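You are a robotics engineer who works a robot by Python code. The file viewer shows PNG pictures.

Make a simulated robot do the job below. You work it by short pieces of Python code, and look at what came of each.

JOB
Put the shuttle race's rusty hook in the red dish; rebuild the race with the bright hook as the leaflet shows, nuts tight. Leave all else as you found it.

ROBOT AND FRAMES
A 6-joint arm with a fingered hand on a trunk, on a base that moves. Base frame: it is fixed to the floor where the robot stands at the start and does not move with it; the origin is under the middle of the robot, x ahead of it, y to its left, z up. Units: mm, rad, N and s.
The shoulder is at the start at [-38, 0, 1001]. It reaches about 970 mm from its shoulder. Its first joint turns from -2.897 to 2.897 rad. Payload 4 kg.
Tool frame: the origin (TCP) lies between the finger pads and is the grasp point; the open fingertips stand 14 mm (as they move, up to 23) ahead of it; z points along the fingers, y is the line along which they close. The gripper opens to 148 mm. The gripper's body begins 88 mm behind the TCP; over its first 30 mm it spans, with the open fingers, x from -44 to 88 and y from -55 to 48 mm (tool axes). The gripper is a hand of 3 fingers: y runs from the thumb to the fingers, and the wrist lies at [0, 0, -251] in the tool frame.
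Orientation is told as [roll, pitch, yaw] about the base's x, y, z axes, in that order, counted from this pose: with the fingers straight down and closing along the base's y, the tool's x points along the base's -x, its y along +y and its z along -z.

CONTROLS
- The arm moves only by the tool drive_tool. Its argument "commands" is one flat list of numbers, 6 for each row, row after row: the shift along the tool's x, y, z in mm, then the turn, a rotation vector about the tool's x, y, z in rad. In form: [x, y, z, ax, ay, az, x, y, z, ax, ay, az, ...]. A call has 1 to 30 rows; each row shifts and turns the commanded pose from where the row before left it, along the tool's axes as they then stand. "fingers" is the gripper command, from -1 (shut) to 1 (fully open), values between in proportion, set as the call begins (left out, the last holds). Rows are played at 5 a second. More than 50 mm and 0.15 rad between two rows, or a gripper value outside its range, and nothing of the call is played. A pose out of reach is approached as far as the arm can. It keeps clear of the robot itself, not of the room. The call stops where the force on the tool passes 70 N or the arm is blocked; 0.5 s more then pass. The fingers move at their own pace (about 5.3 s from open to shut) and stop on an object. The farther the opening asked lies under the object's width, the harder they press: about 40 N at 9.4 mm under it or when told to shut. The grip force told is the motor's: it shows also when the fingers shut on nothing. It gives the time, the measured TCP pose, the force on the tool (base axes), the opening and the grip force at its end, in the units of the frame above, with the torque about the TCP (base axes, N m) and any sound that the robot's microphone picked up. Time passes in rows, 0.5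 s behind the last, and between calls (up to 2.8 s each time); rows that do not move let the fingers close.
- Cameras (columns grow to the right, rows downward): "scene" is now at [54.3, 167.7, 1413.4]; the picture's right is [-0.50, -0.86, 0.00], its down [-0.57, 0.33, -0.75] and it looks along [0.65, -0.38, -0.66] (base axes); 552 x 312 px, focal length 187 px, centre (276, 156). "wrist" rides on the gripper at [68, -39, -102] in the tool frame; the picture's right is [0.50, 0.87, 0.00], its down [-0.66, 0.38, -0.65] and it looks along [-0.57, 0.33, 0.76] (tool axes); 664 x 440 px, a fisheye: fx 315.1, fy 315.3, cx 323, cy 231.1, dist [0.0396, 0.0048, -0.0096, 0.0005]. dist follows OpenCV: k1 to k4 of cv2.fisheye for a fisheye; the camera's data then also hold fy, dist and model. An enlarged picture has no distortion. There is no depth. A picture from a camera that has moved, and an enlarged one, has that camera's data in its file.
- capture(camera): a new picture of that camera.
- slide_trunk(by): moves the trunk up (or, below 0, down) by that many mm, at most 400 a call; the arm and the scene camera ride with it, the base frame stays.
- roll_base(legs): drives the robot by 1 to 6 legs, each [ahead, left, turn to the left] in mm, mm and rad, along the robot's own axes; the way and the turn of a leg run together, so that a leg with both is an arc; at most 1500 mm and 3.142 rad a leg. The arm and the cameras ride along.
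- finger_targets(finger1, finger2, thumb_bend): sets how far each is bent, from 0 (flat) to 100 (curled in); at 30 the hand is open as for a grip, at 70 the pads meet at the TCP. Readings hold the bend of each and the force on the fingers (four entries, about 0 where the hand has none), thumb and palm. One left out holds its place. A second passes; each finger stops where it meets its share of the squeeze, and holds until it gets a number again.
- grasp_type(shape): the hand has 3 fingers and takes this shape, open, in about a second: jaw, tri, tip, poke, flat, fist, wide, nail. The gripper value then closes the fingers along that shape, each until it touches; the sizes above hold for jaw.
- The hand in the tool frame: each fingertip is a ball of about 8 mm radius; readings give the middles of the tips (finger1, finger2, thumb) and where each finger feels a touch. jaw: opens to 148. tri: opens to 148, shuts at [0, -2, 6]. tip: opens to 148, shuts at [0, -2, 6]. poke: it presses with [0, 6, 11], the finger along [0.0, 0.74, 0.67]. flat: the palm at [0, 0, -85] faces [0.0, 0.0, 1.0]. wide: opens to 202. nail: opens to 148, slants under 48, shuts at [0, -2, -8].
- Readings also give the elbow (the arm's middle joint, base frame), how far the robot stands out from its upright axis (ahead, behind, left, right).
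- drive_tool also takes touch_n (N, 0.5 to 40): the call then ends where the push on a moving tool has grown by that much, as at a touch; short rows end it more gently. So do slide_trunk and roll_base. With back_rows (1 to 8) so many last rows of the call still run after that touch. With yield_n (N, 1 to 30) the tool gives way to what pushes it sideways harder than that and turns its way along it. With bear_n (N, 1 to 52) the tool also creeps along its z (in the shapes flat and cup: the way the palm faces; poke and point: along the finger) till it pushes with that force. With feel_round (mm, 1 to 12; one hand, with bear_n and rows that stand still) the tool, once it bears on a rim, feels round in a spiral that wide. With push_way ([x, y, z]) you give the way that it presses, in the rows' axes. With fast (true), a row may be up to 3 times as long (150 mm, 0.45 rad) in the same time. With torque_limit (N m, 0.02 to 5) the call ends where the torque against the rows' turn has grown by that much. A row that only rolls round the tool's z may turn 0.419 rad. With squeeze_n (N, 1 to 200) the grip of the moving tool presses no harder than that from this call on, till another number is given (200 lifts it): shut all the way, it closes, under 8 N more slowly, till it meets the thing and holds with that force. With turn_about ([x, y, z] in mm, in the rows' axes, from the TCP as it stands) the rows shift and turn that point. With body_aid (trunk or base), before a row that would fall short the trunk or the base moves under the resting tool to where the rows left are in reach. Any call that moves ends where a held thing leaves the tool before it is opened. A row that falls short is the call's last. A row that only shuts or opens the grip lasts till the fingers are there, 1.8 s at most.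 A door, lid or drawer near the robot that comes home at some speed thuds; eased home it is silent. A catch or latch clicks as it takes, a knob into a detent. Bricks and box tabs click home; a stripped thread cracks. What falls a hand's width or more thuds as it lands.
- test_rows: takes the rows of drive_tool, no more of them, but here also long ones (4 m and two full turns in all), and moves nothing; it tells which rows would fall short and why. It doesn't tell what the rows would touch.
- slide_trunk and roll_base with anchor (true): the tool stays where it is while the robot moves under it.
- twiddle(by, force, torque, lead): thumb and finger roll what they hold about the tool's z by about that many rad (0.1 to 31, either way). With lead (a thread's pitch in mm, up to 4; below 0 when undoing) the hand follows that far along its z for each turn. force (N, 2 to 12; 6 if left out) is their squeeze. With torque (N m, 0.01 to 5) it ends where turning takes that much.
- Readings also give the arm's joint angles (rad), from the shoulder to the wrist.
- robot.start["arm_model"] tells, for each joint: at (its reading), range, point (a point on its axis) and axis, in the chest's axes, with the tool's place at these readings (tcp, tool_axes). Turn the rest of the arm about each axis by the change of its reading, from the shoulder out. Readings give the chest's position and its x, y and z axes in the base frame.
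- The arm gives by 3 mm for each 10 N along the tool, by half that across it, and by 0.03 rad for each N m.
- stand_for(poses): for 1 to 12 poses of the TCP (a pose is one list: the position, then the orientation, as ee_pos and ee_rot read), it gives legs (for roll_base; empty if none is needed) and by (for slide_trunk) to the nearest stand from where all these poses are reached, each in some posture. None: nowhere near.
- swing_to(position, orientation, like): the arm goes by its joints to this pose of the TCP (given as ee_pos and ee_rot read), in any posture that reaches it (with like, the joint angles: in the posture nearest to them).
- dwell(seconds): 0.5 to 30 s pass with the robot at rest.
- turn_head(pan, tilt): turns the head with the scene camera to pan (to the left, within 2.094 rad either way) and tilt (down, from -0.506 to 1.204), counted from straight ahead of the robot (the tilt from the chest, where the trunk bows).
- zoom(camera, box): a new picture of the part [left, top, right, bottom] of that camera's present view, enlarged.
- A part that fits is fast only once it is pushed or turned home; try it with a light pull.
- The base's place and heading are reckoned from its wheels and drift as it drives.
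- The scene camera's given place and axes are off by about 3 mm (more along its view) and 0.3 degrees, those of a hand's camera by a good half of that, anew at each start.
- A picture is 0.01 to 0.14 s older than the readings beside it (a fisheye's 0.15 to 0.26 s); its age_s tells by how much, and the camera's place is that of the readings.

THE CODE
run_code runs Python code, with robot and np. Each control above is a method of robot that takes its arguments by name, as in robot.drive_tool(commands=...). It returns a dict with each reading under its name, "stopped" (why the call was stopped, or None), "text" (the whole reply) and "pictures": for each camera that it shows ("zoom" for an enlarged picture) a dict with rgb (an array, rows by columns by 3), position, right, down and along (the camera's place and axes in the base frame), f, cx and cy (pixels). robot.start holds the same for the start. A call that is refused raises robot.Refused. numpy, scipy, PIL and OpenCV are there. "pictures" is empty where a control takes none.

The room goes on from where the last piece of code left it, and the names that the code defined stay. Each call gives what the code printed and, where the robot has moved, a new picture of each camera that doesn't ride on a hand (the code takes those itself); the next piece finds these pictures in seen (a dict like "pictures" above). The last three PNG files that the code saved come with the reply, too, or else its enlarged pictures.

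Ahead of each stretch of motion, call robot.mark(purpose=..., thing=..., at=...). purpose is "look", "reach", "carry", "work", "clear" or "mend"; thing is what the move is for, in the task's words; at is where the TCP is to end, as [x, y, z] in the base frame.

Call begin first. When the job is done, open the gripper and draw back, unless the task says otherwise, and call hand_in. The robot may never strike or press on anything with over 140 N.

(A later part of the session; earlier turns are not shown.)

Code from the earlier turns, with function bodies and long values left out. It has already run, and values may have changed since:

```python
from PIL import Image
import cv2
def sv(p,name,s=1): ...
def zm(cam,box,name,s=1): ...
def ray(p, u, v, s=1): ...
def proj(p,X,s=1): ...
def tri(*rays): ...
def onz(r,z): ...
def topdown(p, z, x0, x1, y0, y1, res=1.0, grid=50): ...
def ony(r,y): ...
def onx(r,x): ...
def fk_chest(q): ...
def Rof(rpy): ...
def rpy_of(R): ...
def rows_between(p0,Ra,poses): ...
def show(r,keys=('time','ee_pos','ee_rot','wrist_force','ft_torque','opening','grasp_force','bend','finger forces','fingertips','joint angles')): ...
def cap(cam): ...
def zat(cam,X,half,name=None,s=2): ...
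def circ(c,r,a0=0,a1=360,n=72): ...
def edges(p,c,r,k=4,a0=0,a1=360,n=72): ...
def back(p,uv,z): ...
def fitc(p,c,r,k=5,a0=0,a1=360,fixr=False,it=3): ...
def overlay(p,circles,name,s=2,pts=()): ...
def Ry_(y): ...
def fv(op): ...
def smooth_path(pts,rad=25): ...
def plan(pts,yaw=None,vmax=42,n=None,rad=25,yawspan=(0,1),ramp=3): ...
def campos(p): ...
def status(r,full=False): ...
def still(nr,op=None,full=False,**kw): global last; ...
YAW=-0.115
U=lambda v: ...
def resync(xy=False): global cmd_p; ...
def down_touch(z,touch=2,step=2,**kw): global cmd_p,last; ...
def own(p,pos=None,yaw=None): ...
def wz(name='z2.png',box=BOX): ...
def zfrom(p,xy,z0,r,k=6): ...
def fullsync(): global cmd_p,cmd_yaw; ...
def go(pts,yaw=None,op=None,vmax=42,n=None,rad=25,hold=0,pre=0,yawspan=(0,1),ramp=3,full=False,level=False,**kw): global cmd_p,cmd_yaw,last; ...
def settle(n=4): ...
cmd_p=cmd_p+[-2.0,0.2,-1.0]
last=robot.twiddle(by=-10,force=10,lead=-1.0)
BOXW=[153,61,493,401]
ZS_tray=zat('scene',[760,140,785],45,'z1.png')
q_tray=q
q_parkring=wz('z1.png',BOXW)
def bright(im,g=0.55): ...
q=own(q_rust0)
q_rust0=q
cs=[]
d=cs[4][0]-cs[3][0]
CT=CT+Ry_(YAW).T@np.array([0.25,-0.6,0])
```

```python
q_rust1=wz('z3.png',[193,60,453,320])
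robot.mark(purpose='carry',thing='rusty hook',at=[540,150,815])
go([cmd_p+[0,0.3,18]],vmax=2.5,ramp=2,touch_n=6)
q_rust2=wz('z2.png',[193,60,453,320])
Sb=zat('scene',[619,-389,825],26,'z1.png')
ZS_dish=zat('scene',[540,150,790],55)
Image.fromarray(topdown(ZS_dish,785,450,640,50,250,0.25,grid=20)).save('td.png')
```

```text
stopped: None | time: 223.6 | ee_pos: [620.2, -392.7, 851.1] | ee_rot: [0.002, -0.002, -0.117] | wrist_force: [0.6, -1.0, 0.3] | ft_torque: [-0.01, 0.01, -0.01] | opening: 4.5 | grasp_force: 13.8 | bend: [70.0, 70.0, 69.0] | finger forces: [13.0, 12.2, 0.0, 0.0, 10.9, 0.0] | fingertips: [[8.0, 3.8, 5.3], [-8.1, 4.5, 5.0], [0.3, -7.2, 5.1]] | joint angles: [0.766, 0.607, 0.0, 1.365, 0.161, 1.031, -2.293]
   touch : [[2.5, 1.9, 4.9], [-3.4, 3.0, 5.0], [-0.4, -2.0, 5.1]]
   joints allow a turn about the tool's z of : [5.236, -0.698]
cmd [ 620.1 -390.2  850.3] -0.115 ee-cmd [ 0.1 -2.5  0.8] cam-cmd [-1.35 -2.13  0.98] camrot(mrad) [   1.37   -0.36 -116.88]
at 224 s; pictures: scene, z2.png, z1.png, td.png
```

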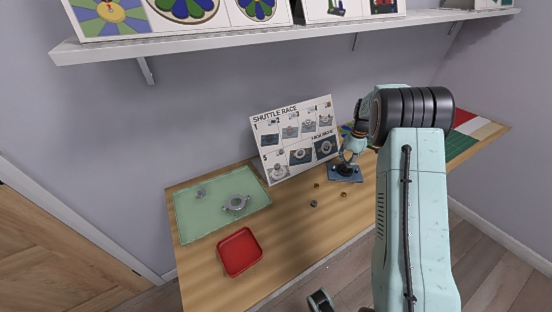

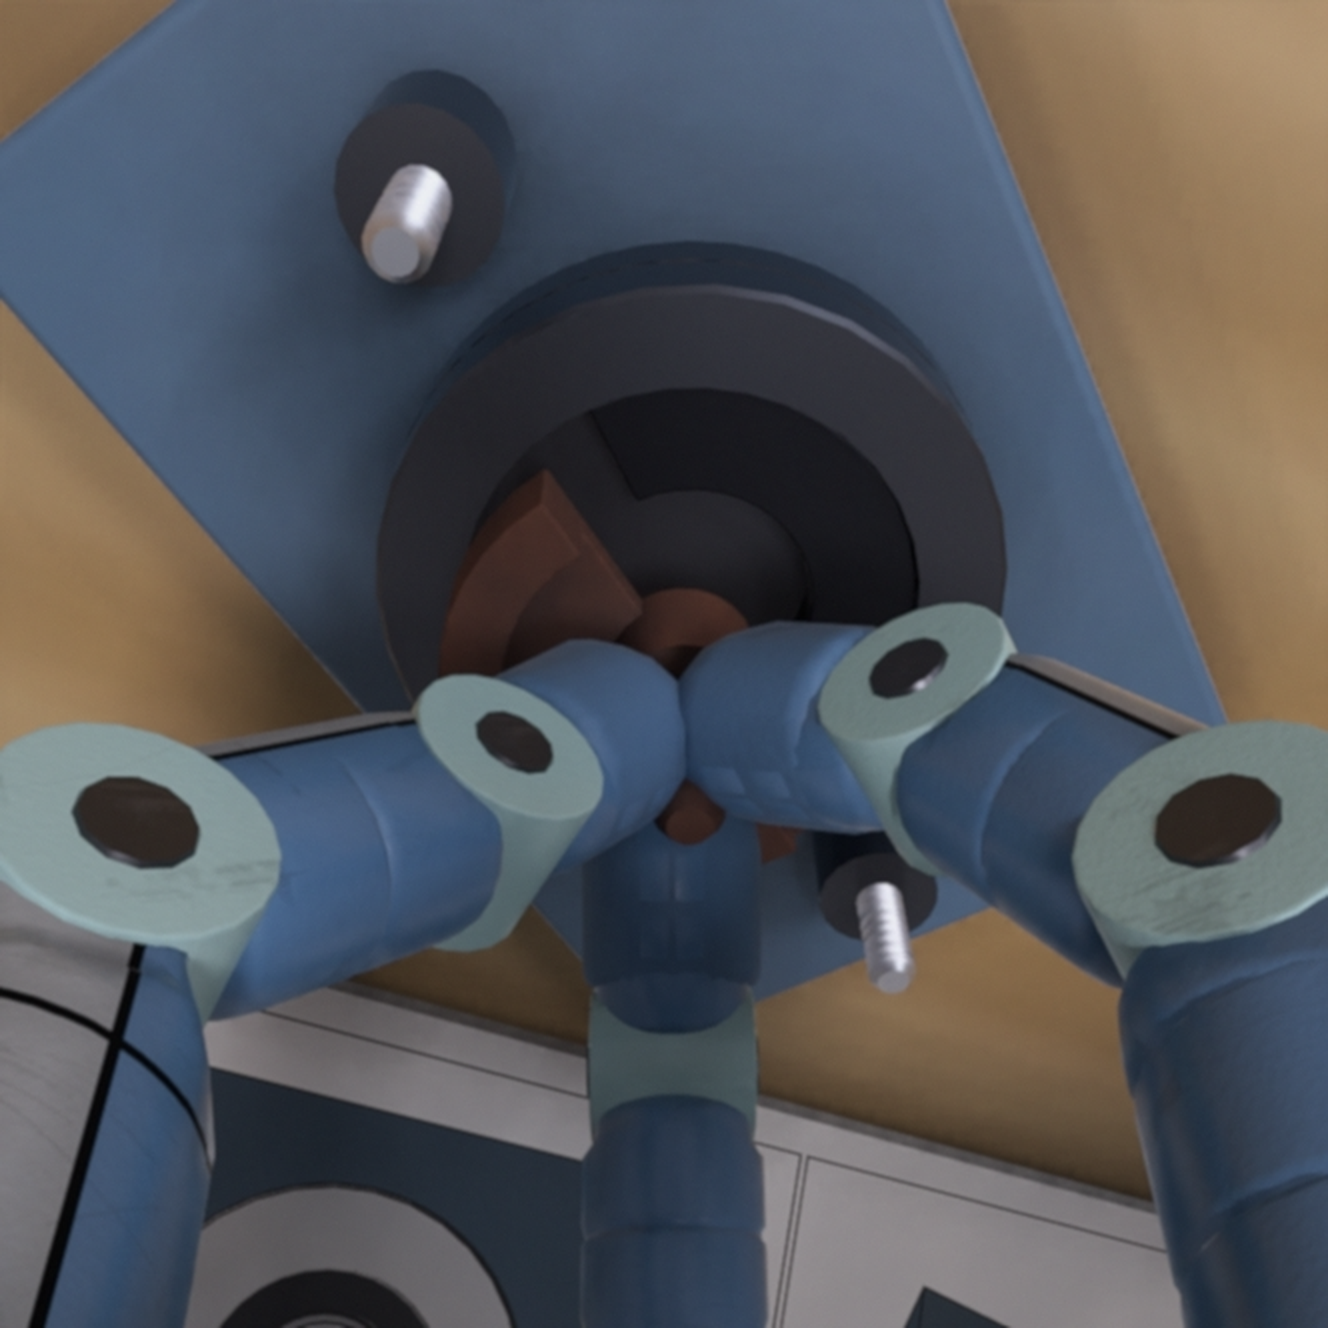

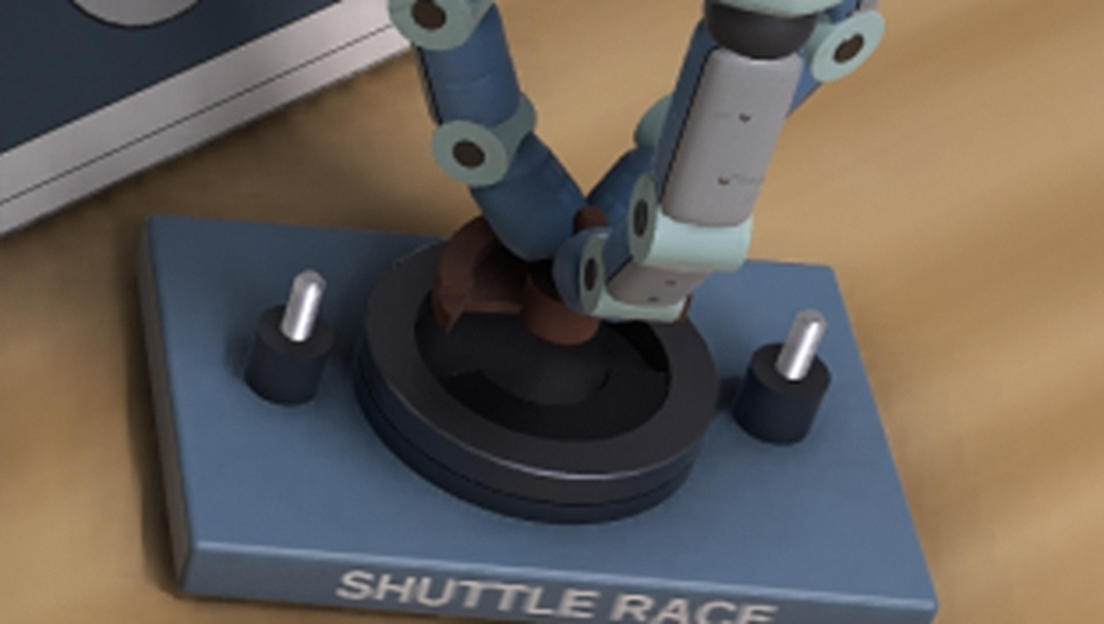

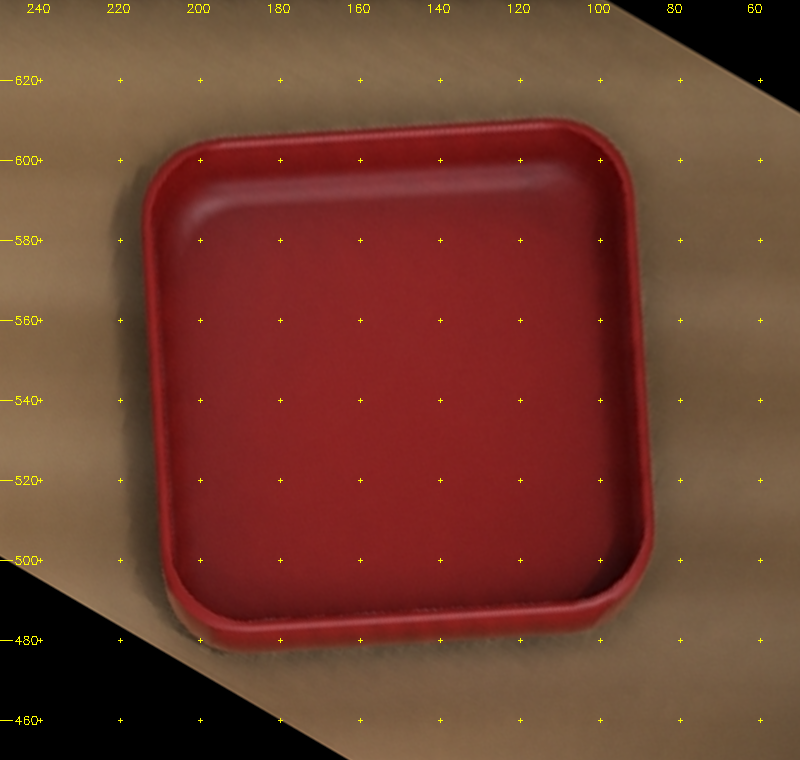

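```python
q_rust2=wz('z3.png',[193,60,453,320])
fullsync(); cmd_yaw=YAW
path=[[cmd_p[0],cmd_p[1],890],[538,149,885],[538,149,820]]
ps=plan(path,-1.0,42,None,45,(0.1,0.9))
t=robot.test_rows(commands=rows_between(cmd_p,Ry_(cmd_yaw),[(p,Ry_(y)) for p,y in ps])); print(t['text'])
assert 'every row' in t['text']
go(path,yaw=-1.0,rad=45,yawspan=(0.1,0.9))
assert last['stopped'] is None
resync()
down_touch(805,touch=2,step=1.5)
q=wz('z2.png',BOXW)
S_empty=zat('scene',[619,-389,815],26,'z1.png')
```

```text
sync [ 620.57 -392.82  851.19] -0.11894029551336885
every row is in reach
fingertips at the last pose, as now bent (base frame): [[536.0, 159.0, 816.0], [545.0, 145.0, 816.0], [531.0, 146.0, 816.0]]
stopped: None | time: 227.6 | ee_pos: [538.2, 152.4, 820.6] | ee_rot: [0.005, 0.005, -0.998] | wrist_force: [-0.8, 0.7, 0.4] | ft_torque: [-0.01, 0.01, 0.0] | opening: 4.3 | grasp_force: 19.5 | bend: [70.0, 70.0, 69.0] | finger forces: [19.7, 19.1, 0.0, 0.1, 15.1, 0.1] | fingertips: [[8.1, 4.7, 5.0], [-7.8, 4.8, 5.5], [-0.1, -6.1, 4.2]] | joint angles: [-0.393, 0.173, 0.0, 2.201, -0.126, 0.583, -0.082]
   touch : [[4.0, 3.0, 5.7], [-2.2, 4.4, 5.1], [0.6, -0.8, 4.2]]
   joints allow a turn about the tool's z of : [2.967, -2.967]
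cmd [538. 149. 820.] -1.0 ee-cmd [0.2 3.4 0.6] cam-cmd [-1.55  1.85  0.21] camrot(mrad) [   4.2     6.81 -999.1 ]
stopped: stopped in row 9: the force on the tool changed by as much as was asked; the commanded pose now lies on the row's line, as far along as the tool got | time: 229.8 | ee_pos: [537.2, 150.2, 811.2] | ee_rot: [0.006, 0.005, -0.998] | wrist_force: [-0.7, -0.6, 0.3] | ft_torque: [0.03, 0.0, -0.04] | opening: 4.3 | grasp_force: 19.8 | bend: [70.0, 70.0, 69.0] | finger forces: [20.5, 20.0, 0.0, 0.0, 14.4, 0.0] | fingertips: [[8.1, 4.7, 5.0], [-7.8, 4.8, 5.5], [-0.1, -6.1, 4.2]] | joint angles: [-0.386, 0.192, 0.0, 2.21, -0.129, 0.555, -0.084]
   touch : [[3.4, 2.8, 5.1], [-3.2, 3.9, 4.9], [0.3, -0.7, 3.9]]
   joints allow a turn about the tool's z of : [2.967, -2.967]
   stopped in row 9 : the force on the tool changed by as much as was asked; the commanded pose now lies on the row's line, as far along as the tool got
cmd [538. 149. 805.] -1.0 ee-cmd [-0.8  1.2  6.2] cam-cmd [-0.97  0.88  7.58] camrot(mrad) [   8.22    5.06 -998.28]
at 230 s; pictures: scene, z3.png, z2.png, z1.png
```

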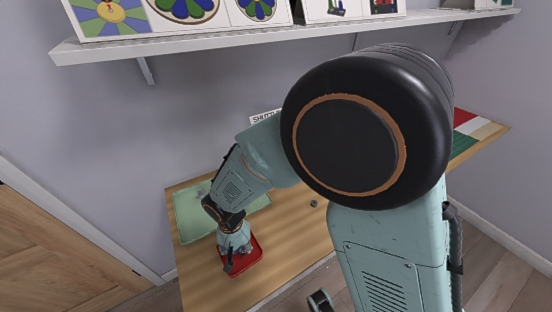

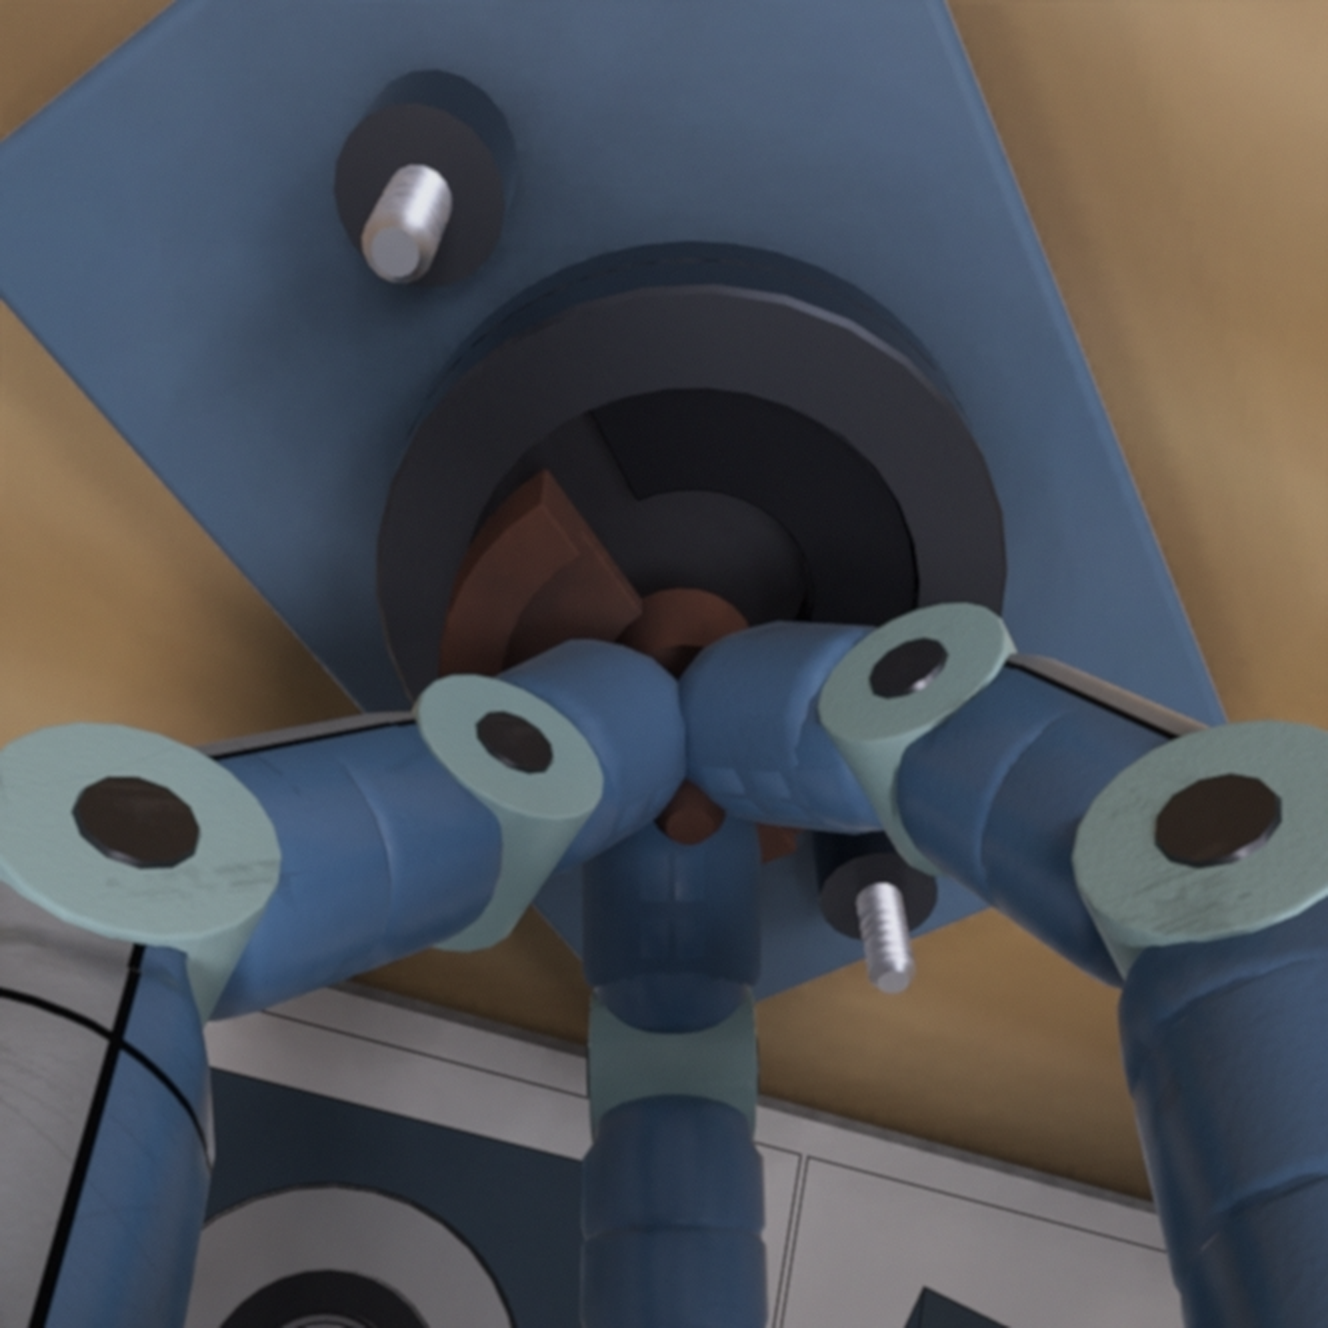

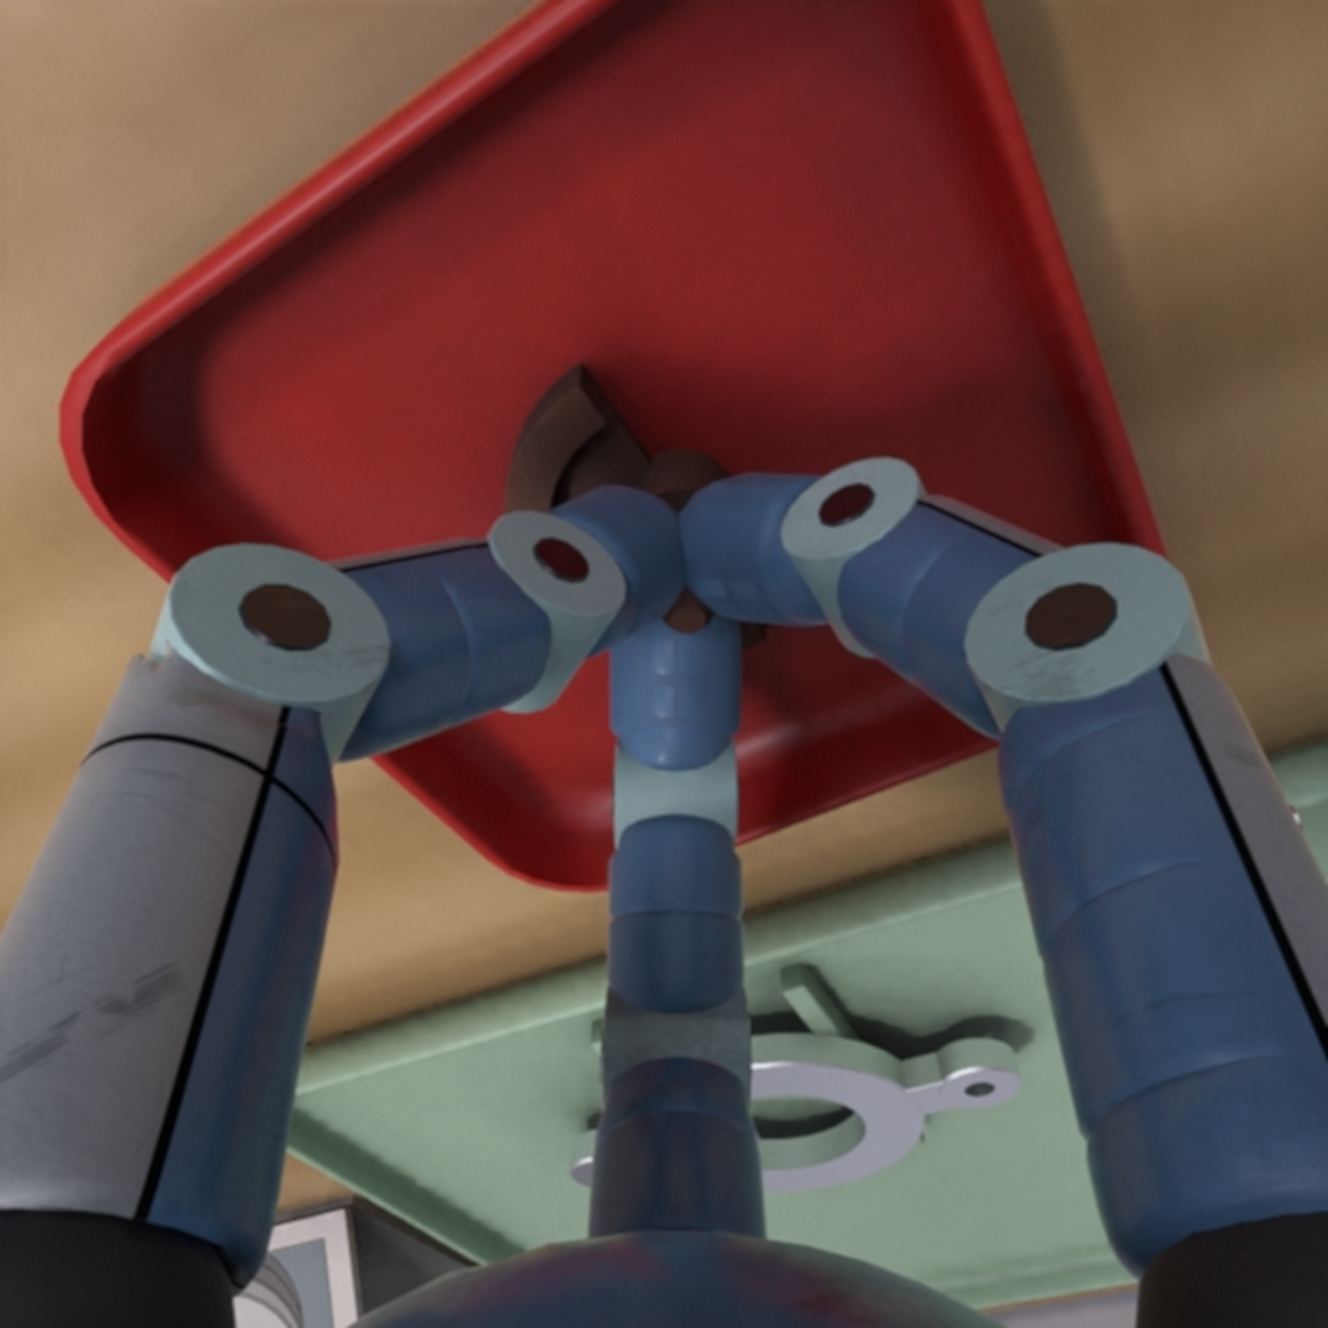

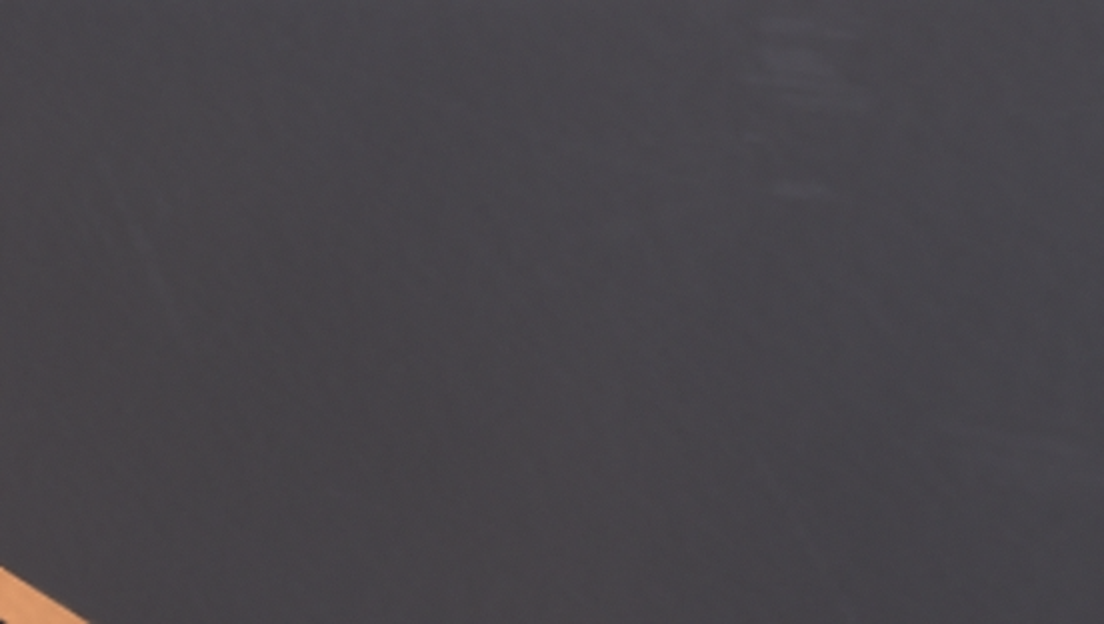

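```python
H,res=tri(ray(q_tray,478,1124,2),ray(q_parkring,461,1204,2),ray(ZS_tray,262,177,2)); print(H,res)
print([onz(ray(p,*uv,2),814.5) for p,uv in [(q_tray,(478,1124)),(q_parkring,(461,1204)),(ZS_tray,(262,177))]])
HB=np.array([836.5,206.5])
path=[[538,149,862],[*HB,866],[*HB,838]]
ps=plan(path,-1.9,42,None,35,(0.1,0.9))
t=robot.test_rows(commands=rows_between(cmd_p,Ry_(cmd_yaw),[(p,Ry_(y)) for p,y in ps])); print(t['text'])
assert 'every row' in t['text']
robot.mark(purpose='clear',thing='rusty hook',at=[538,149,860])
still(4,op=24)
robot.mark(purpose='reach',thing='bright hook',at=[HB[0],HB[1],812])
go(path,yaw=-1.9,rad=35,yawspan=(0.1,0.9),full=True)
```

```text
[836.24 208.14 811.3 ] [2.35, 0.46, 2.81]
[array([827.64, 200.6 , 814.5 ]), array([829.89, 201.5 , 814.5 ]), array([836.96, 207.43, 814.5 ])]
every row is in reach
fingertips at the last pose, as now bent (base frame): [[843.0, 213.0, 834.0], [838.0, 198.0, 834.0], [830.0, 209.0, 835.0]]
stopped: None | time: 231.4 | ee_pos: [537.2, 150.2, 811.1] | ee_rot: [0.006, 0.005, -0.998] | wrist_force: [-0.3, -0.5, 0.0] | ft_torque: [-0.01, 0.02, 0.03] | opening: 24.1 | grasp_force: 0.1 | bend: [63.0, 63.0, 63.0] | finger forces: [0.0, 0.0, 0.0, 0.0, 0.0, 0.0] | fingertips: [[18.2, 10.4, 5.8], [-17.5, 9.9, 6.1], [-0.1, -19.7, 5.9]] | joint angles: [-0.387, 0.192, 0.0, 2.208, -0.129, 0.557, -0.084]
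   mean force : [0.1, 0.08, 0.36]
   joints allow a turn about the tool's z of : [2.967, -2.967]
cmd [538.   149.   811.89] -1.0 ee-cmd [-0.8   1.2  -0.79] cam-cmd [-0.92  0.96  0.56] camrot(mrad) [   7.65    5.14 -998.18]
time: 234.3
ee_pos: [835.7, 206.3, 836.6]
ee_rot: [-0.002, 0.004, -1.902]
wrist_force: [-0.2, -0.3, -0.2]
ft_torque: [0.02, 0.04, 0.0]
opening: 24.1
grasp_force: 0.0
shape: tip
bend: [63.0, 63.0, 63.0]
finger forces: [0.1, 0.0, 0.0, 0.0, 0.0, 0.1]
fingertips: [[18.2, 10.4, 5.8], [-17.5, 9.9, 6.1], [-0.1, -19.7, 5.9]]
joint angles: [-0.304, 0.885, 0.0, 0.777, -0.058, 1.292, 0.644]
elbow: [506.7, 101.6, 1148.8]
joints allow a turn about the tool's z of: [2.269, -3.665]
trunk travel left (down, up): [-151.0, 166.0]
robot x, y, heading: [214.2, 7.8, 0.005]
stands out: [675.0, 316.0, 362.0, 260.0]
chest position: [145.6, 9.1, 1007.3]
chest axes: [[0.9806, -0.0007, -0.1958], [0.0007, 1.0, 0.0], [0.1958, -0.0001, 0.9806]]
head pan, tilt: [-0.529, 0.724]
cmd [836.5 206.5 838. ] -1.9 ee-cmd [-0.8 -0.2 -1.4] cam-cmd [-1.   -0.95 -0.4 ] camrot(mrad) [   -1.83     1.97 -1899.55]
at 234 s; pictures: scene
```

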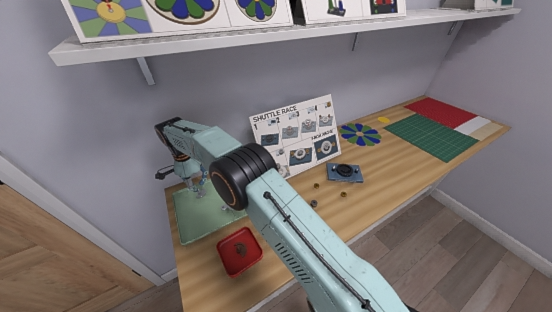

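```python
BOXH=[193,60,453,320]
resync()
q=wz('z2.png',BOXH); q_b0=q
Image.fromarray(bright(topdown(q,792,790,880,160,250,0.1,grid=10),0.8)).save('td.png')
Sb=zat('scene',[538,149,795],50,'z1.png')
```

```text
at 234 s; pictures: z2.png, td.png, z1.png
```

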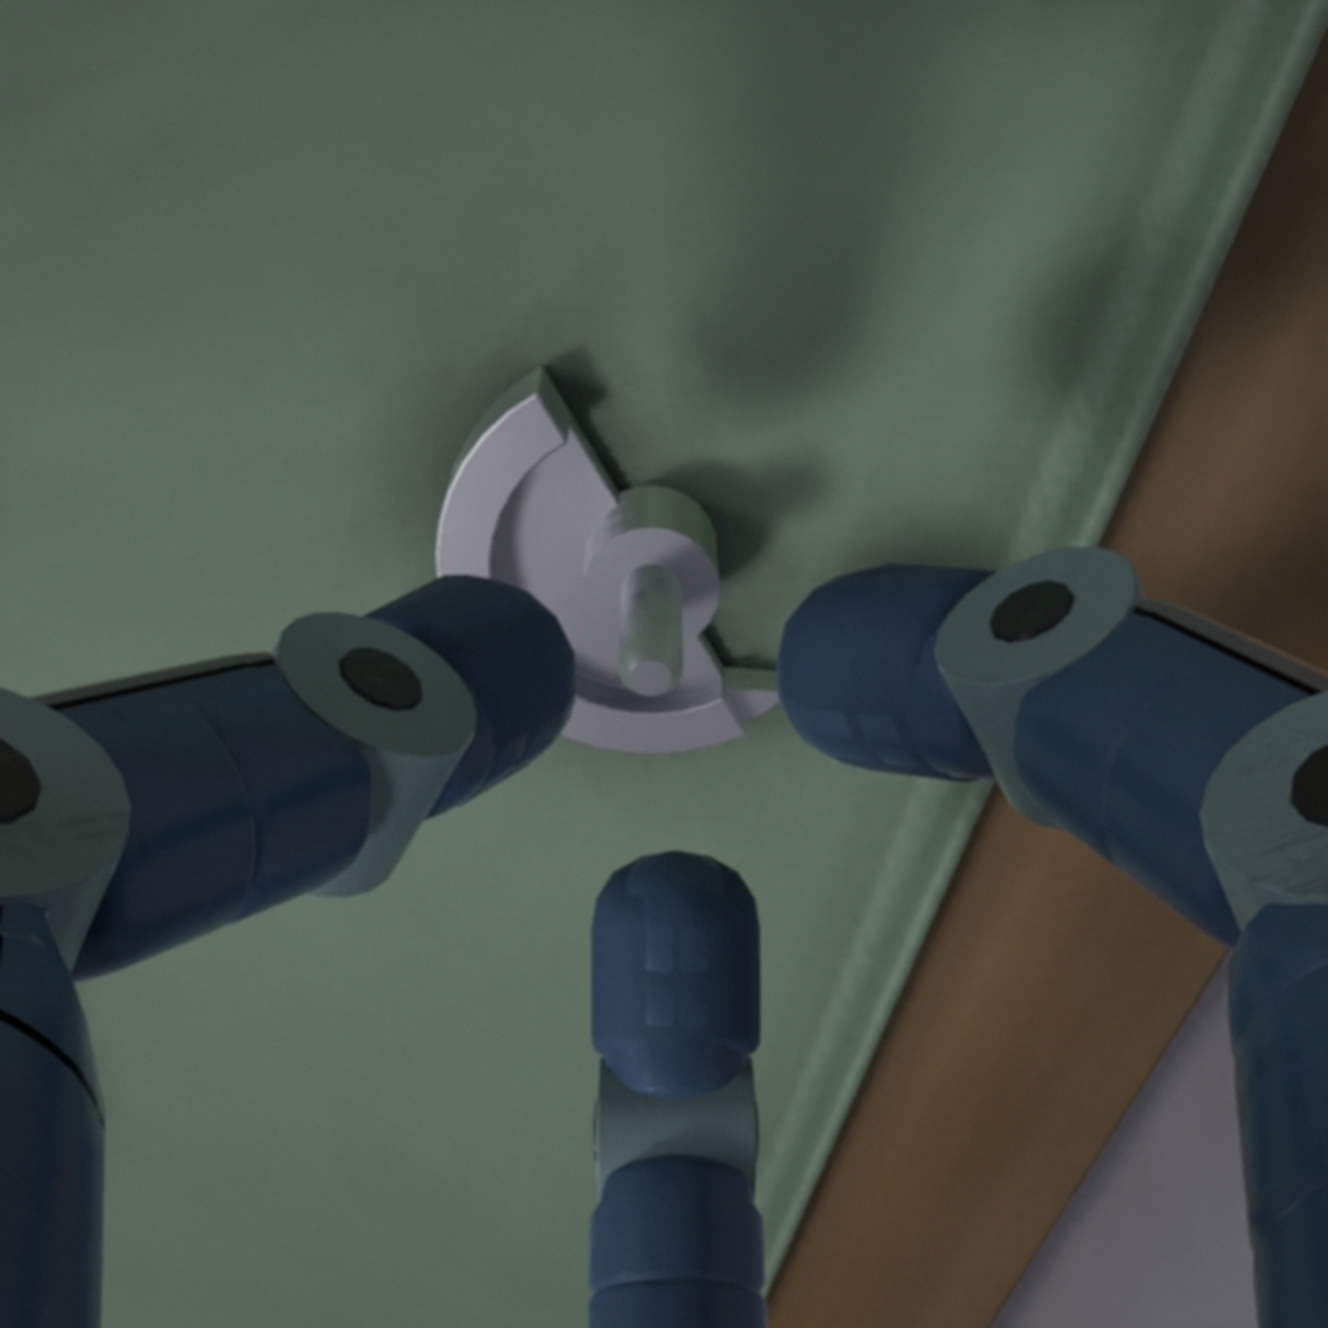

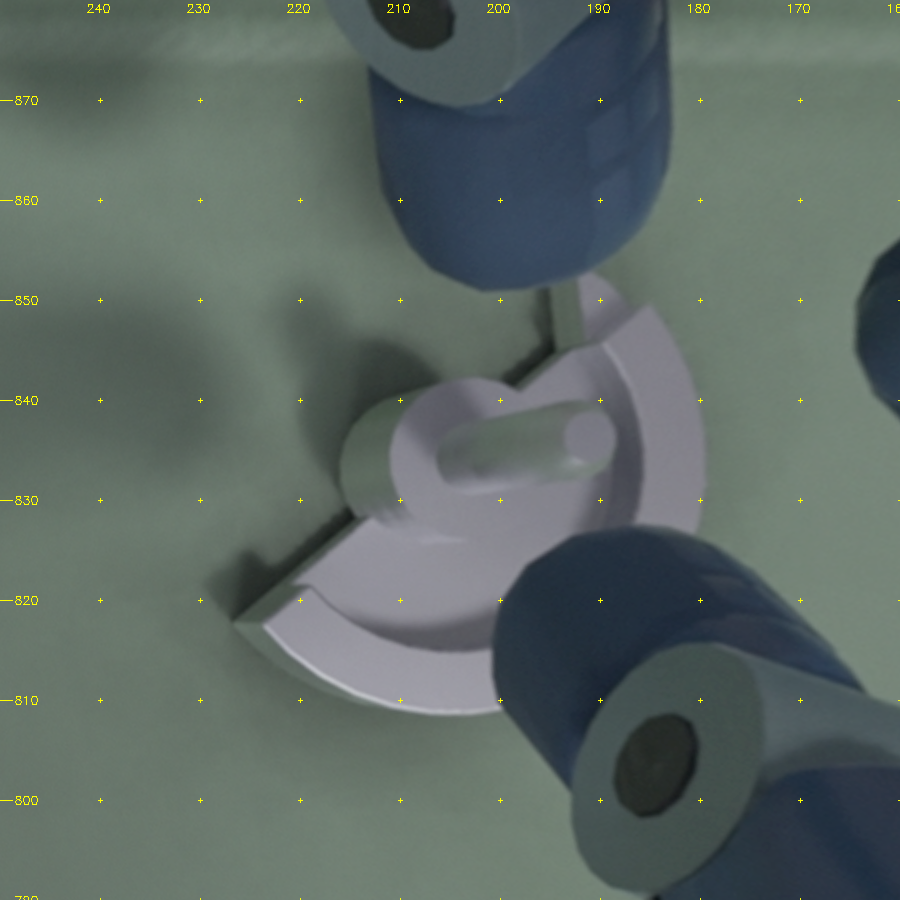

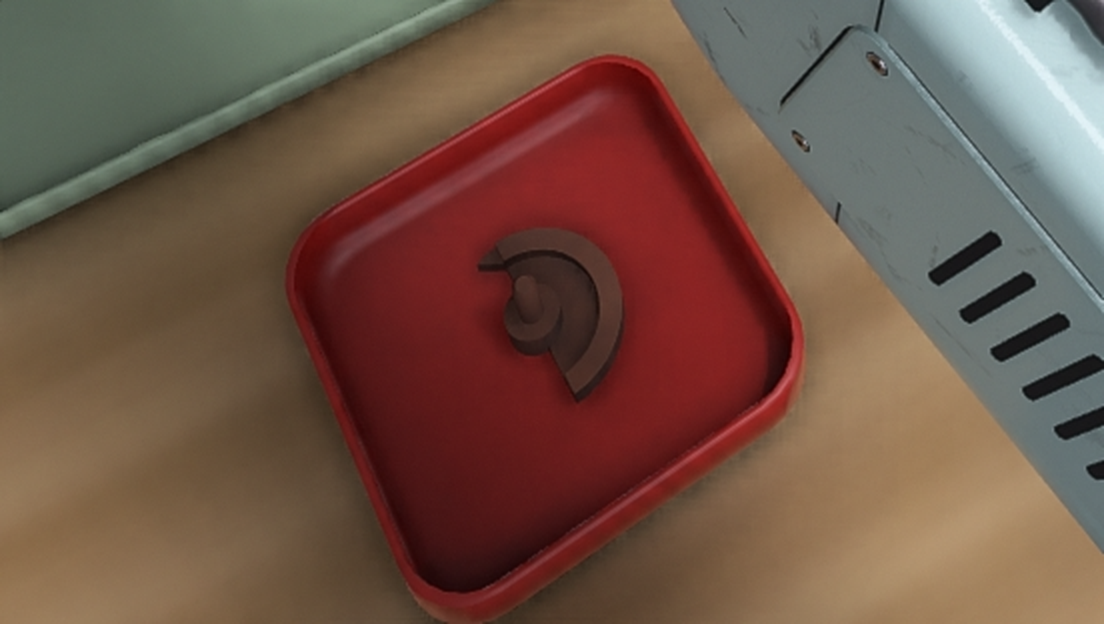

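```python
def crop(p,uv,half,s,name,g=1.0,src_s=2):
    u,v=uv[0]/src_s,uv[1]/src_s
    M=np.array([[1/s,0,u-half],[0,1/s,v-half]])
    im=cv2.warpAffine(p['rgb'],M,(int(2*half*s),int(2*half*s)),flags=cv2.INTER_CUBIC|cv2.WARP_INVERSE_MAP)
    return bright(im,g)
qr=own(q_rust0,[619.85,-389.53,855.15],YAW)
def hookmeas(q,zr,A,B,pin):
    a=onz(ray(q,*A,2),zr); b=onz(ray(q,*B,2),zr); d=b-a
    p=fitc(q,onz(ray(q,*pin,2),zr+22.5),2.2,k=3)
    ang=np.degrees(np.arctan2(d[1],d[0]))
    o=fitc(q,[*p[0][:2],zr],24.6,k=5,a0=ang-178,a1=ang-2)
    i=fitc(q,[*p[0][:2],zr],18.4,k=5,a0=ang-178,a1=ang-2)
    h=fitc(q,[*p[0][:2],zr+3.5],7.9,k=4)
    print('zr',zr,'chord',round(np.linalg.norm(d),2),'ang',round(ang,2),'mid',(a+b)/2,'\n  pin',p,'outer',o,'inner',i,'hub',h)
hookmeas(qr,812.5,(553,393),(768,734),(669,680))
for z in (791,792.5,794): hookmeas(q_b0,z,(536,394),(744,733),(650,678))
S_empty=zat('scene',[619,-389,812],20)
Image.fromarray(bright(cv2.resize(S_empty['rgb'],None,fx=2,fy=2,interpolation=cv2.INTER_CUBIC),0.5)).save('z1.png')
Image.fromarray(bright(topdown(S_empty,811,560,684,-452,-328,0.15,grid=10),0.5)).save('td.png')
Sb=zat('scene',[836,207,810],26,'z3.png')
```

```text
zr 812.5 chord 50.12 ang 53.26 mid [ 620.27 -390.14  812.5 ] 
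  pin (array([ 620.04, -390.52,  835.  ]), 2.16, 0.05, 64) outer (array([ 620.43, -390.48,  812.5 ]), 25.05, 0.03, 49) inner (array([ 620.19, -390.45,  812.5 ]), 18.73, 0.03, 51) hub (array([ 620.12, -390.45,  816.  ]), 7.9, 0.0, 62)
zr 791 chord 50.46 ang -50.11 mid [833.76 203.95 791.  ] 
  pin (array([833.86, 204.31, 813.5 ]), 2.24, 0.05, 63) outer (array([833.81, 204.16, 791.  ]), 25.36, 0.02, 48) inner (array([833.84, 204.17, 791.  ]), 19.08, 0.03, 48) hub (array([833.95, 204.31, 794.5 ]), 7.95, 0.05, 45)
zr 792.5 chord 49.95 ang -50.11 mid [833.62 204.74 792.5 ] 
  pin (array([833.7 , 205.24, 815.  ]), 2.21, 0.05, 64) outer (array([833.66, 204.96, 792.5 ]), 25.1, 0.03, 48) inner (array([833.69, 204.96, 792.5 ]), 18.89, 0.03, 48) hub (array([833.82, 205.13, 796.  ]), 7.86, 0.04, 44)
zr 794 chord 49.44 ang -50.11 mid [833.47 205.53 794.  ] 
  pin (array([833.52, 206.17, 816.5 ]), 2.18, 0.05, 63) outer (array([833.52, 205.75, 794.  ]), 24.84, 0.02, 48) inner (array([833.55, 205.75, 794.  ]), 18.7, 0.03, 48) hub (array([833.65, 205.92, 797.5 ]), 7.79, 0.04, 45)
at 234 s; pictures: z1.png, td.png, z3.png
```

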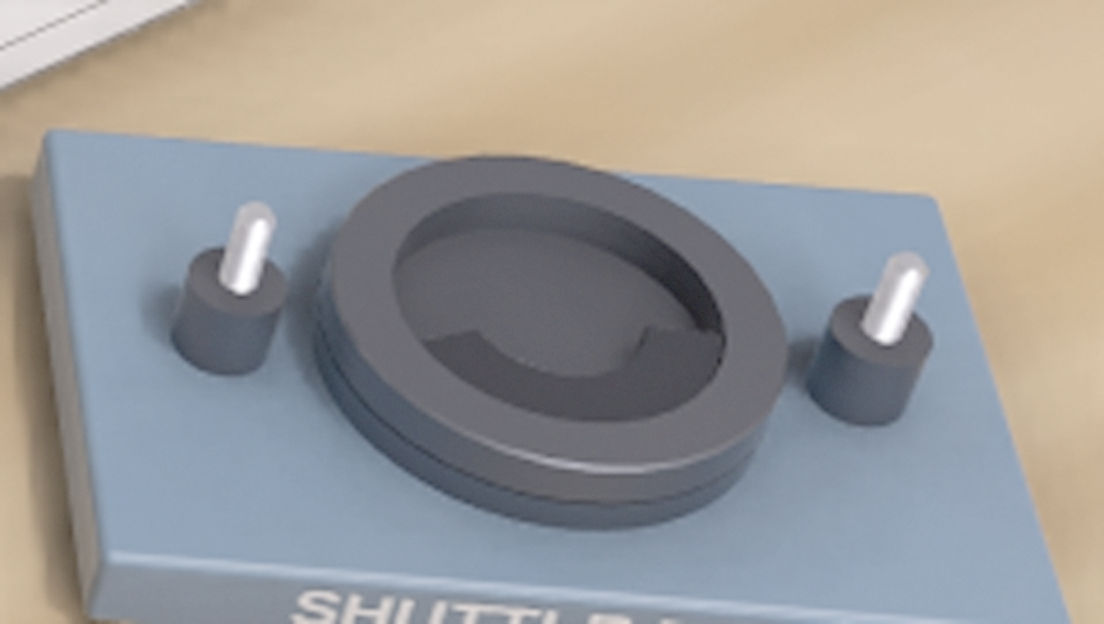

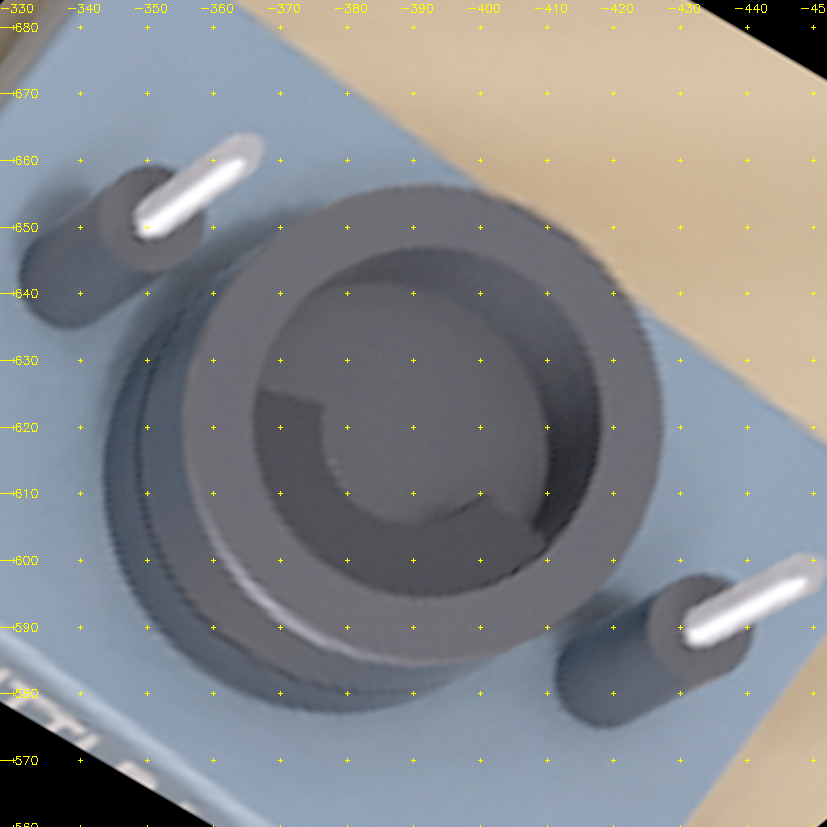

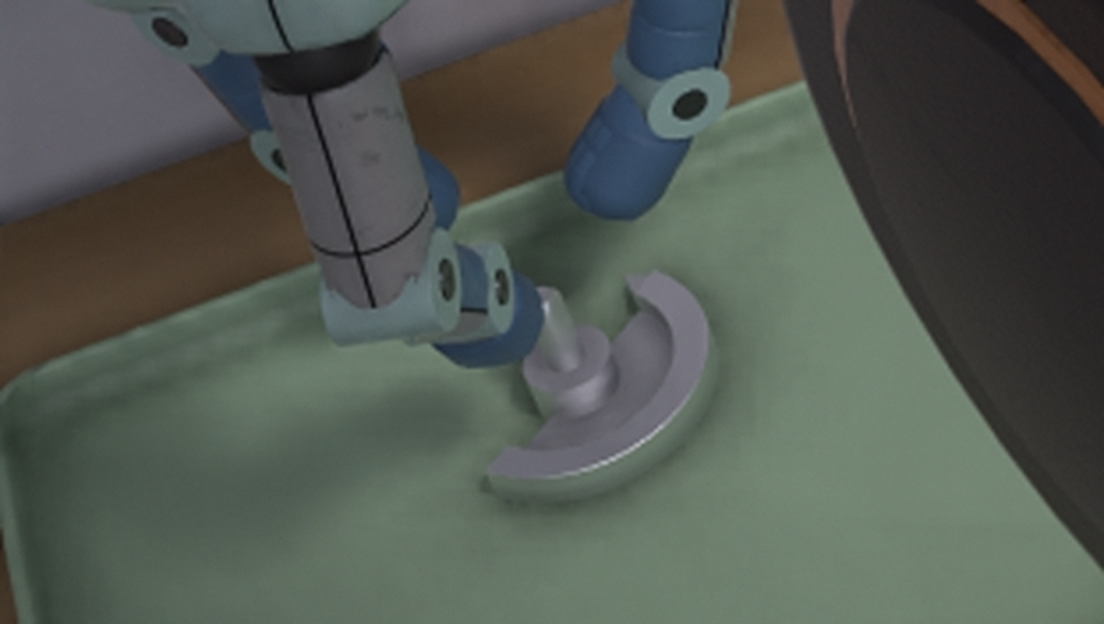

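```python
go([[833.7,205.0,828],[833.7,205.0,812.5]],yaw=-1.937,n=5,op=16,rad=5,hold=1)
```

```text
stopped: None | time: 235.5 | ee_pos: [832.5, 204.7, 814.4] | ee_rot: [-0.001, 0.004, -1.933] | wrist_force: [-0.7, -0.2, 0.0] | ft_torque: [0.0, -0.03, -0.02] | opening: 15.9 | grasp_force: 0.1 | bend: [66.0, 66.0, 66.0] | finger forces: [0.0, 0.0, 0.0, 0.0, 0.0, 0.0] | fingertips: [[13.6, 7.7, 6.5], [-14.0, 8.1, 6.3], [-0.7, -16.2, 5.9]] | joint angles: [-0.302, 0.89, 0.0, 0.833, -0.059, 1.23, 0.677]
   joints allow a turn about the tool's z of : [2.269, -3.665]
cmd [833.7 205.  812.5] -1.937 ee-cmd [-1.2 -0.3  1.9] cam-cmd [-0.66  1.81  1.86] camrot(mrad) [   -1.22     4.25 -1932.2 ]
at 236 s; pictures: scene
```

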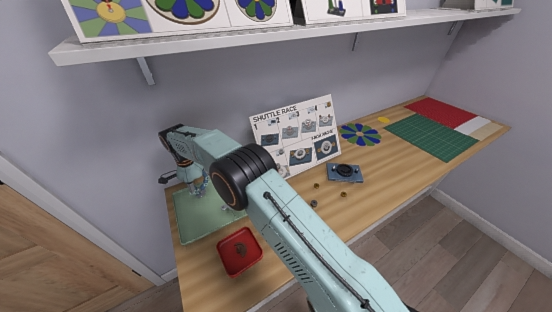

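```python
q=wz('z2.png',BOXH); q_b1=q
p=fitc(q,[833.7,205,815],2.2,k=8); h=fitc(q,[833.7,205,796],7.9,k=6,a0=40,a1=160,fixr=True); o=fitc(q,[833.7,205,792.4],25.1,k=6,a0=135,a1=305,fixr=True)
print(p,h,o); overlay(q,[p[:2],h[:2],o[:2]],'z2.png',pts=[cmd_p+Ry_(cmd_yaw)@np.array(t) for t in last['fingertips']])
qq=own(q_rust2,[0,0,0],YAW); print('rusty held pin top',fitc(qq,onz(ray(qq,690,824,2),1.8),2.2,k=4))
```

```text
(array([833.24, 206.99, 815.  ]), 2.29, 0.08, 63) (array([832.72, 205.55, 796.  ]), 7.9, 0.2, 31) (array([834.02, 206.66, 792.4 ]), 25.1, 0.09, 41)
rusty held pin top (array([1.2 , 1.34, 1.8 ]), 2.19, 0.04, 59)
at 236 s; pictures: z2.png
```

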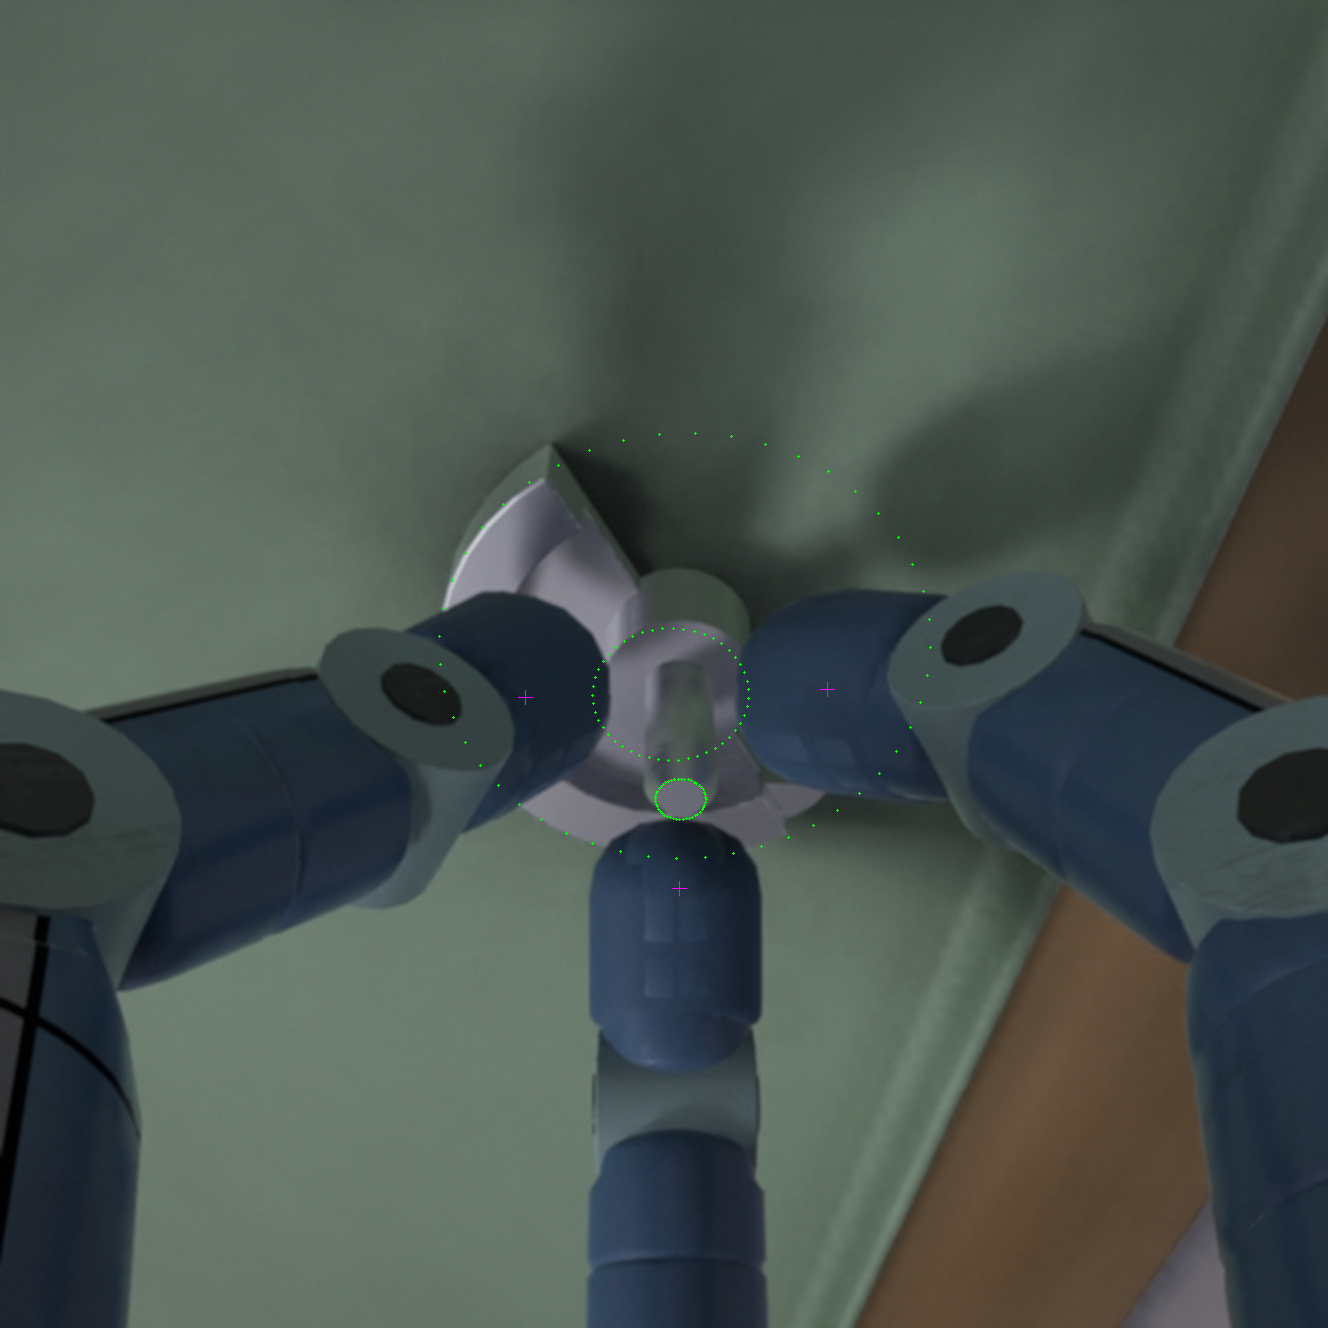

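```python
go([cmd_p+[-1.0,0.7,-1.0]],n=1,op=0,squeeze_n=18,hold=5)
q=wz('z2.png',BOXH); q_b2=q
Sb2=zat('scene',[836,207,810],26,'z3.png')
```

```text
stopped: None | time: 237.0 | ee_pos: [831.6, 206.7, 813.2] | ee_rot: [-0.001, 0.004, -1.933] | wrist_force: [-0.3, -0.7, -0.5] | ft_torque: [0.01, -0.01, 0.02] | opening: 3.0 | grasp_force: 18.1 | bend: [70.0, 70.0, 69.0] | finger forces: [17.1, 16.4, 0.1, 0.0, 15.6, 0.0] | fingertips: [[8.1, 4.1, 5.5], [-7.8, 5.0, 5.0], [-0.2, -7.5, 4.5]] | joint angles: [-0.304, 0.888, 0.0, 0.84, -0.059, 1.223, 0.677]
   mean force : [-0.04, 0.01, 0.43]
   touch : [[2.7, 1.6, 5.3], [-3.4, 3.1, 5.2], [0.0, -1.7, 5.3]]
   joints allow a turn about the tool's z of : [2.269, -3.665]
cmd [832.7 205.7 811.5] -1.937 ee-cmd [-1.1  1.   1.7] cam-cmd [-0.41  0.14  1.33] camrot(mrad) [   -1.97     4.41 -1931.99]
at 237 s; pictures: scene, z2.png, z3.png
```

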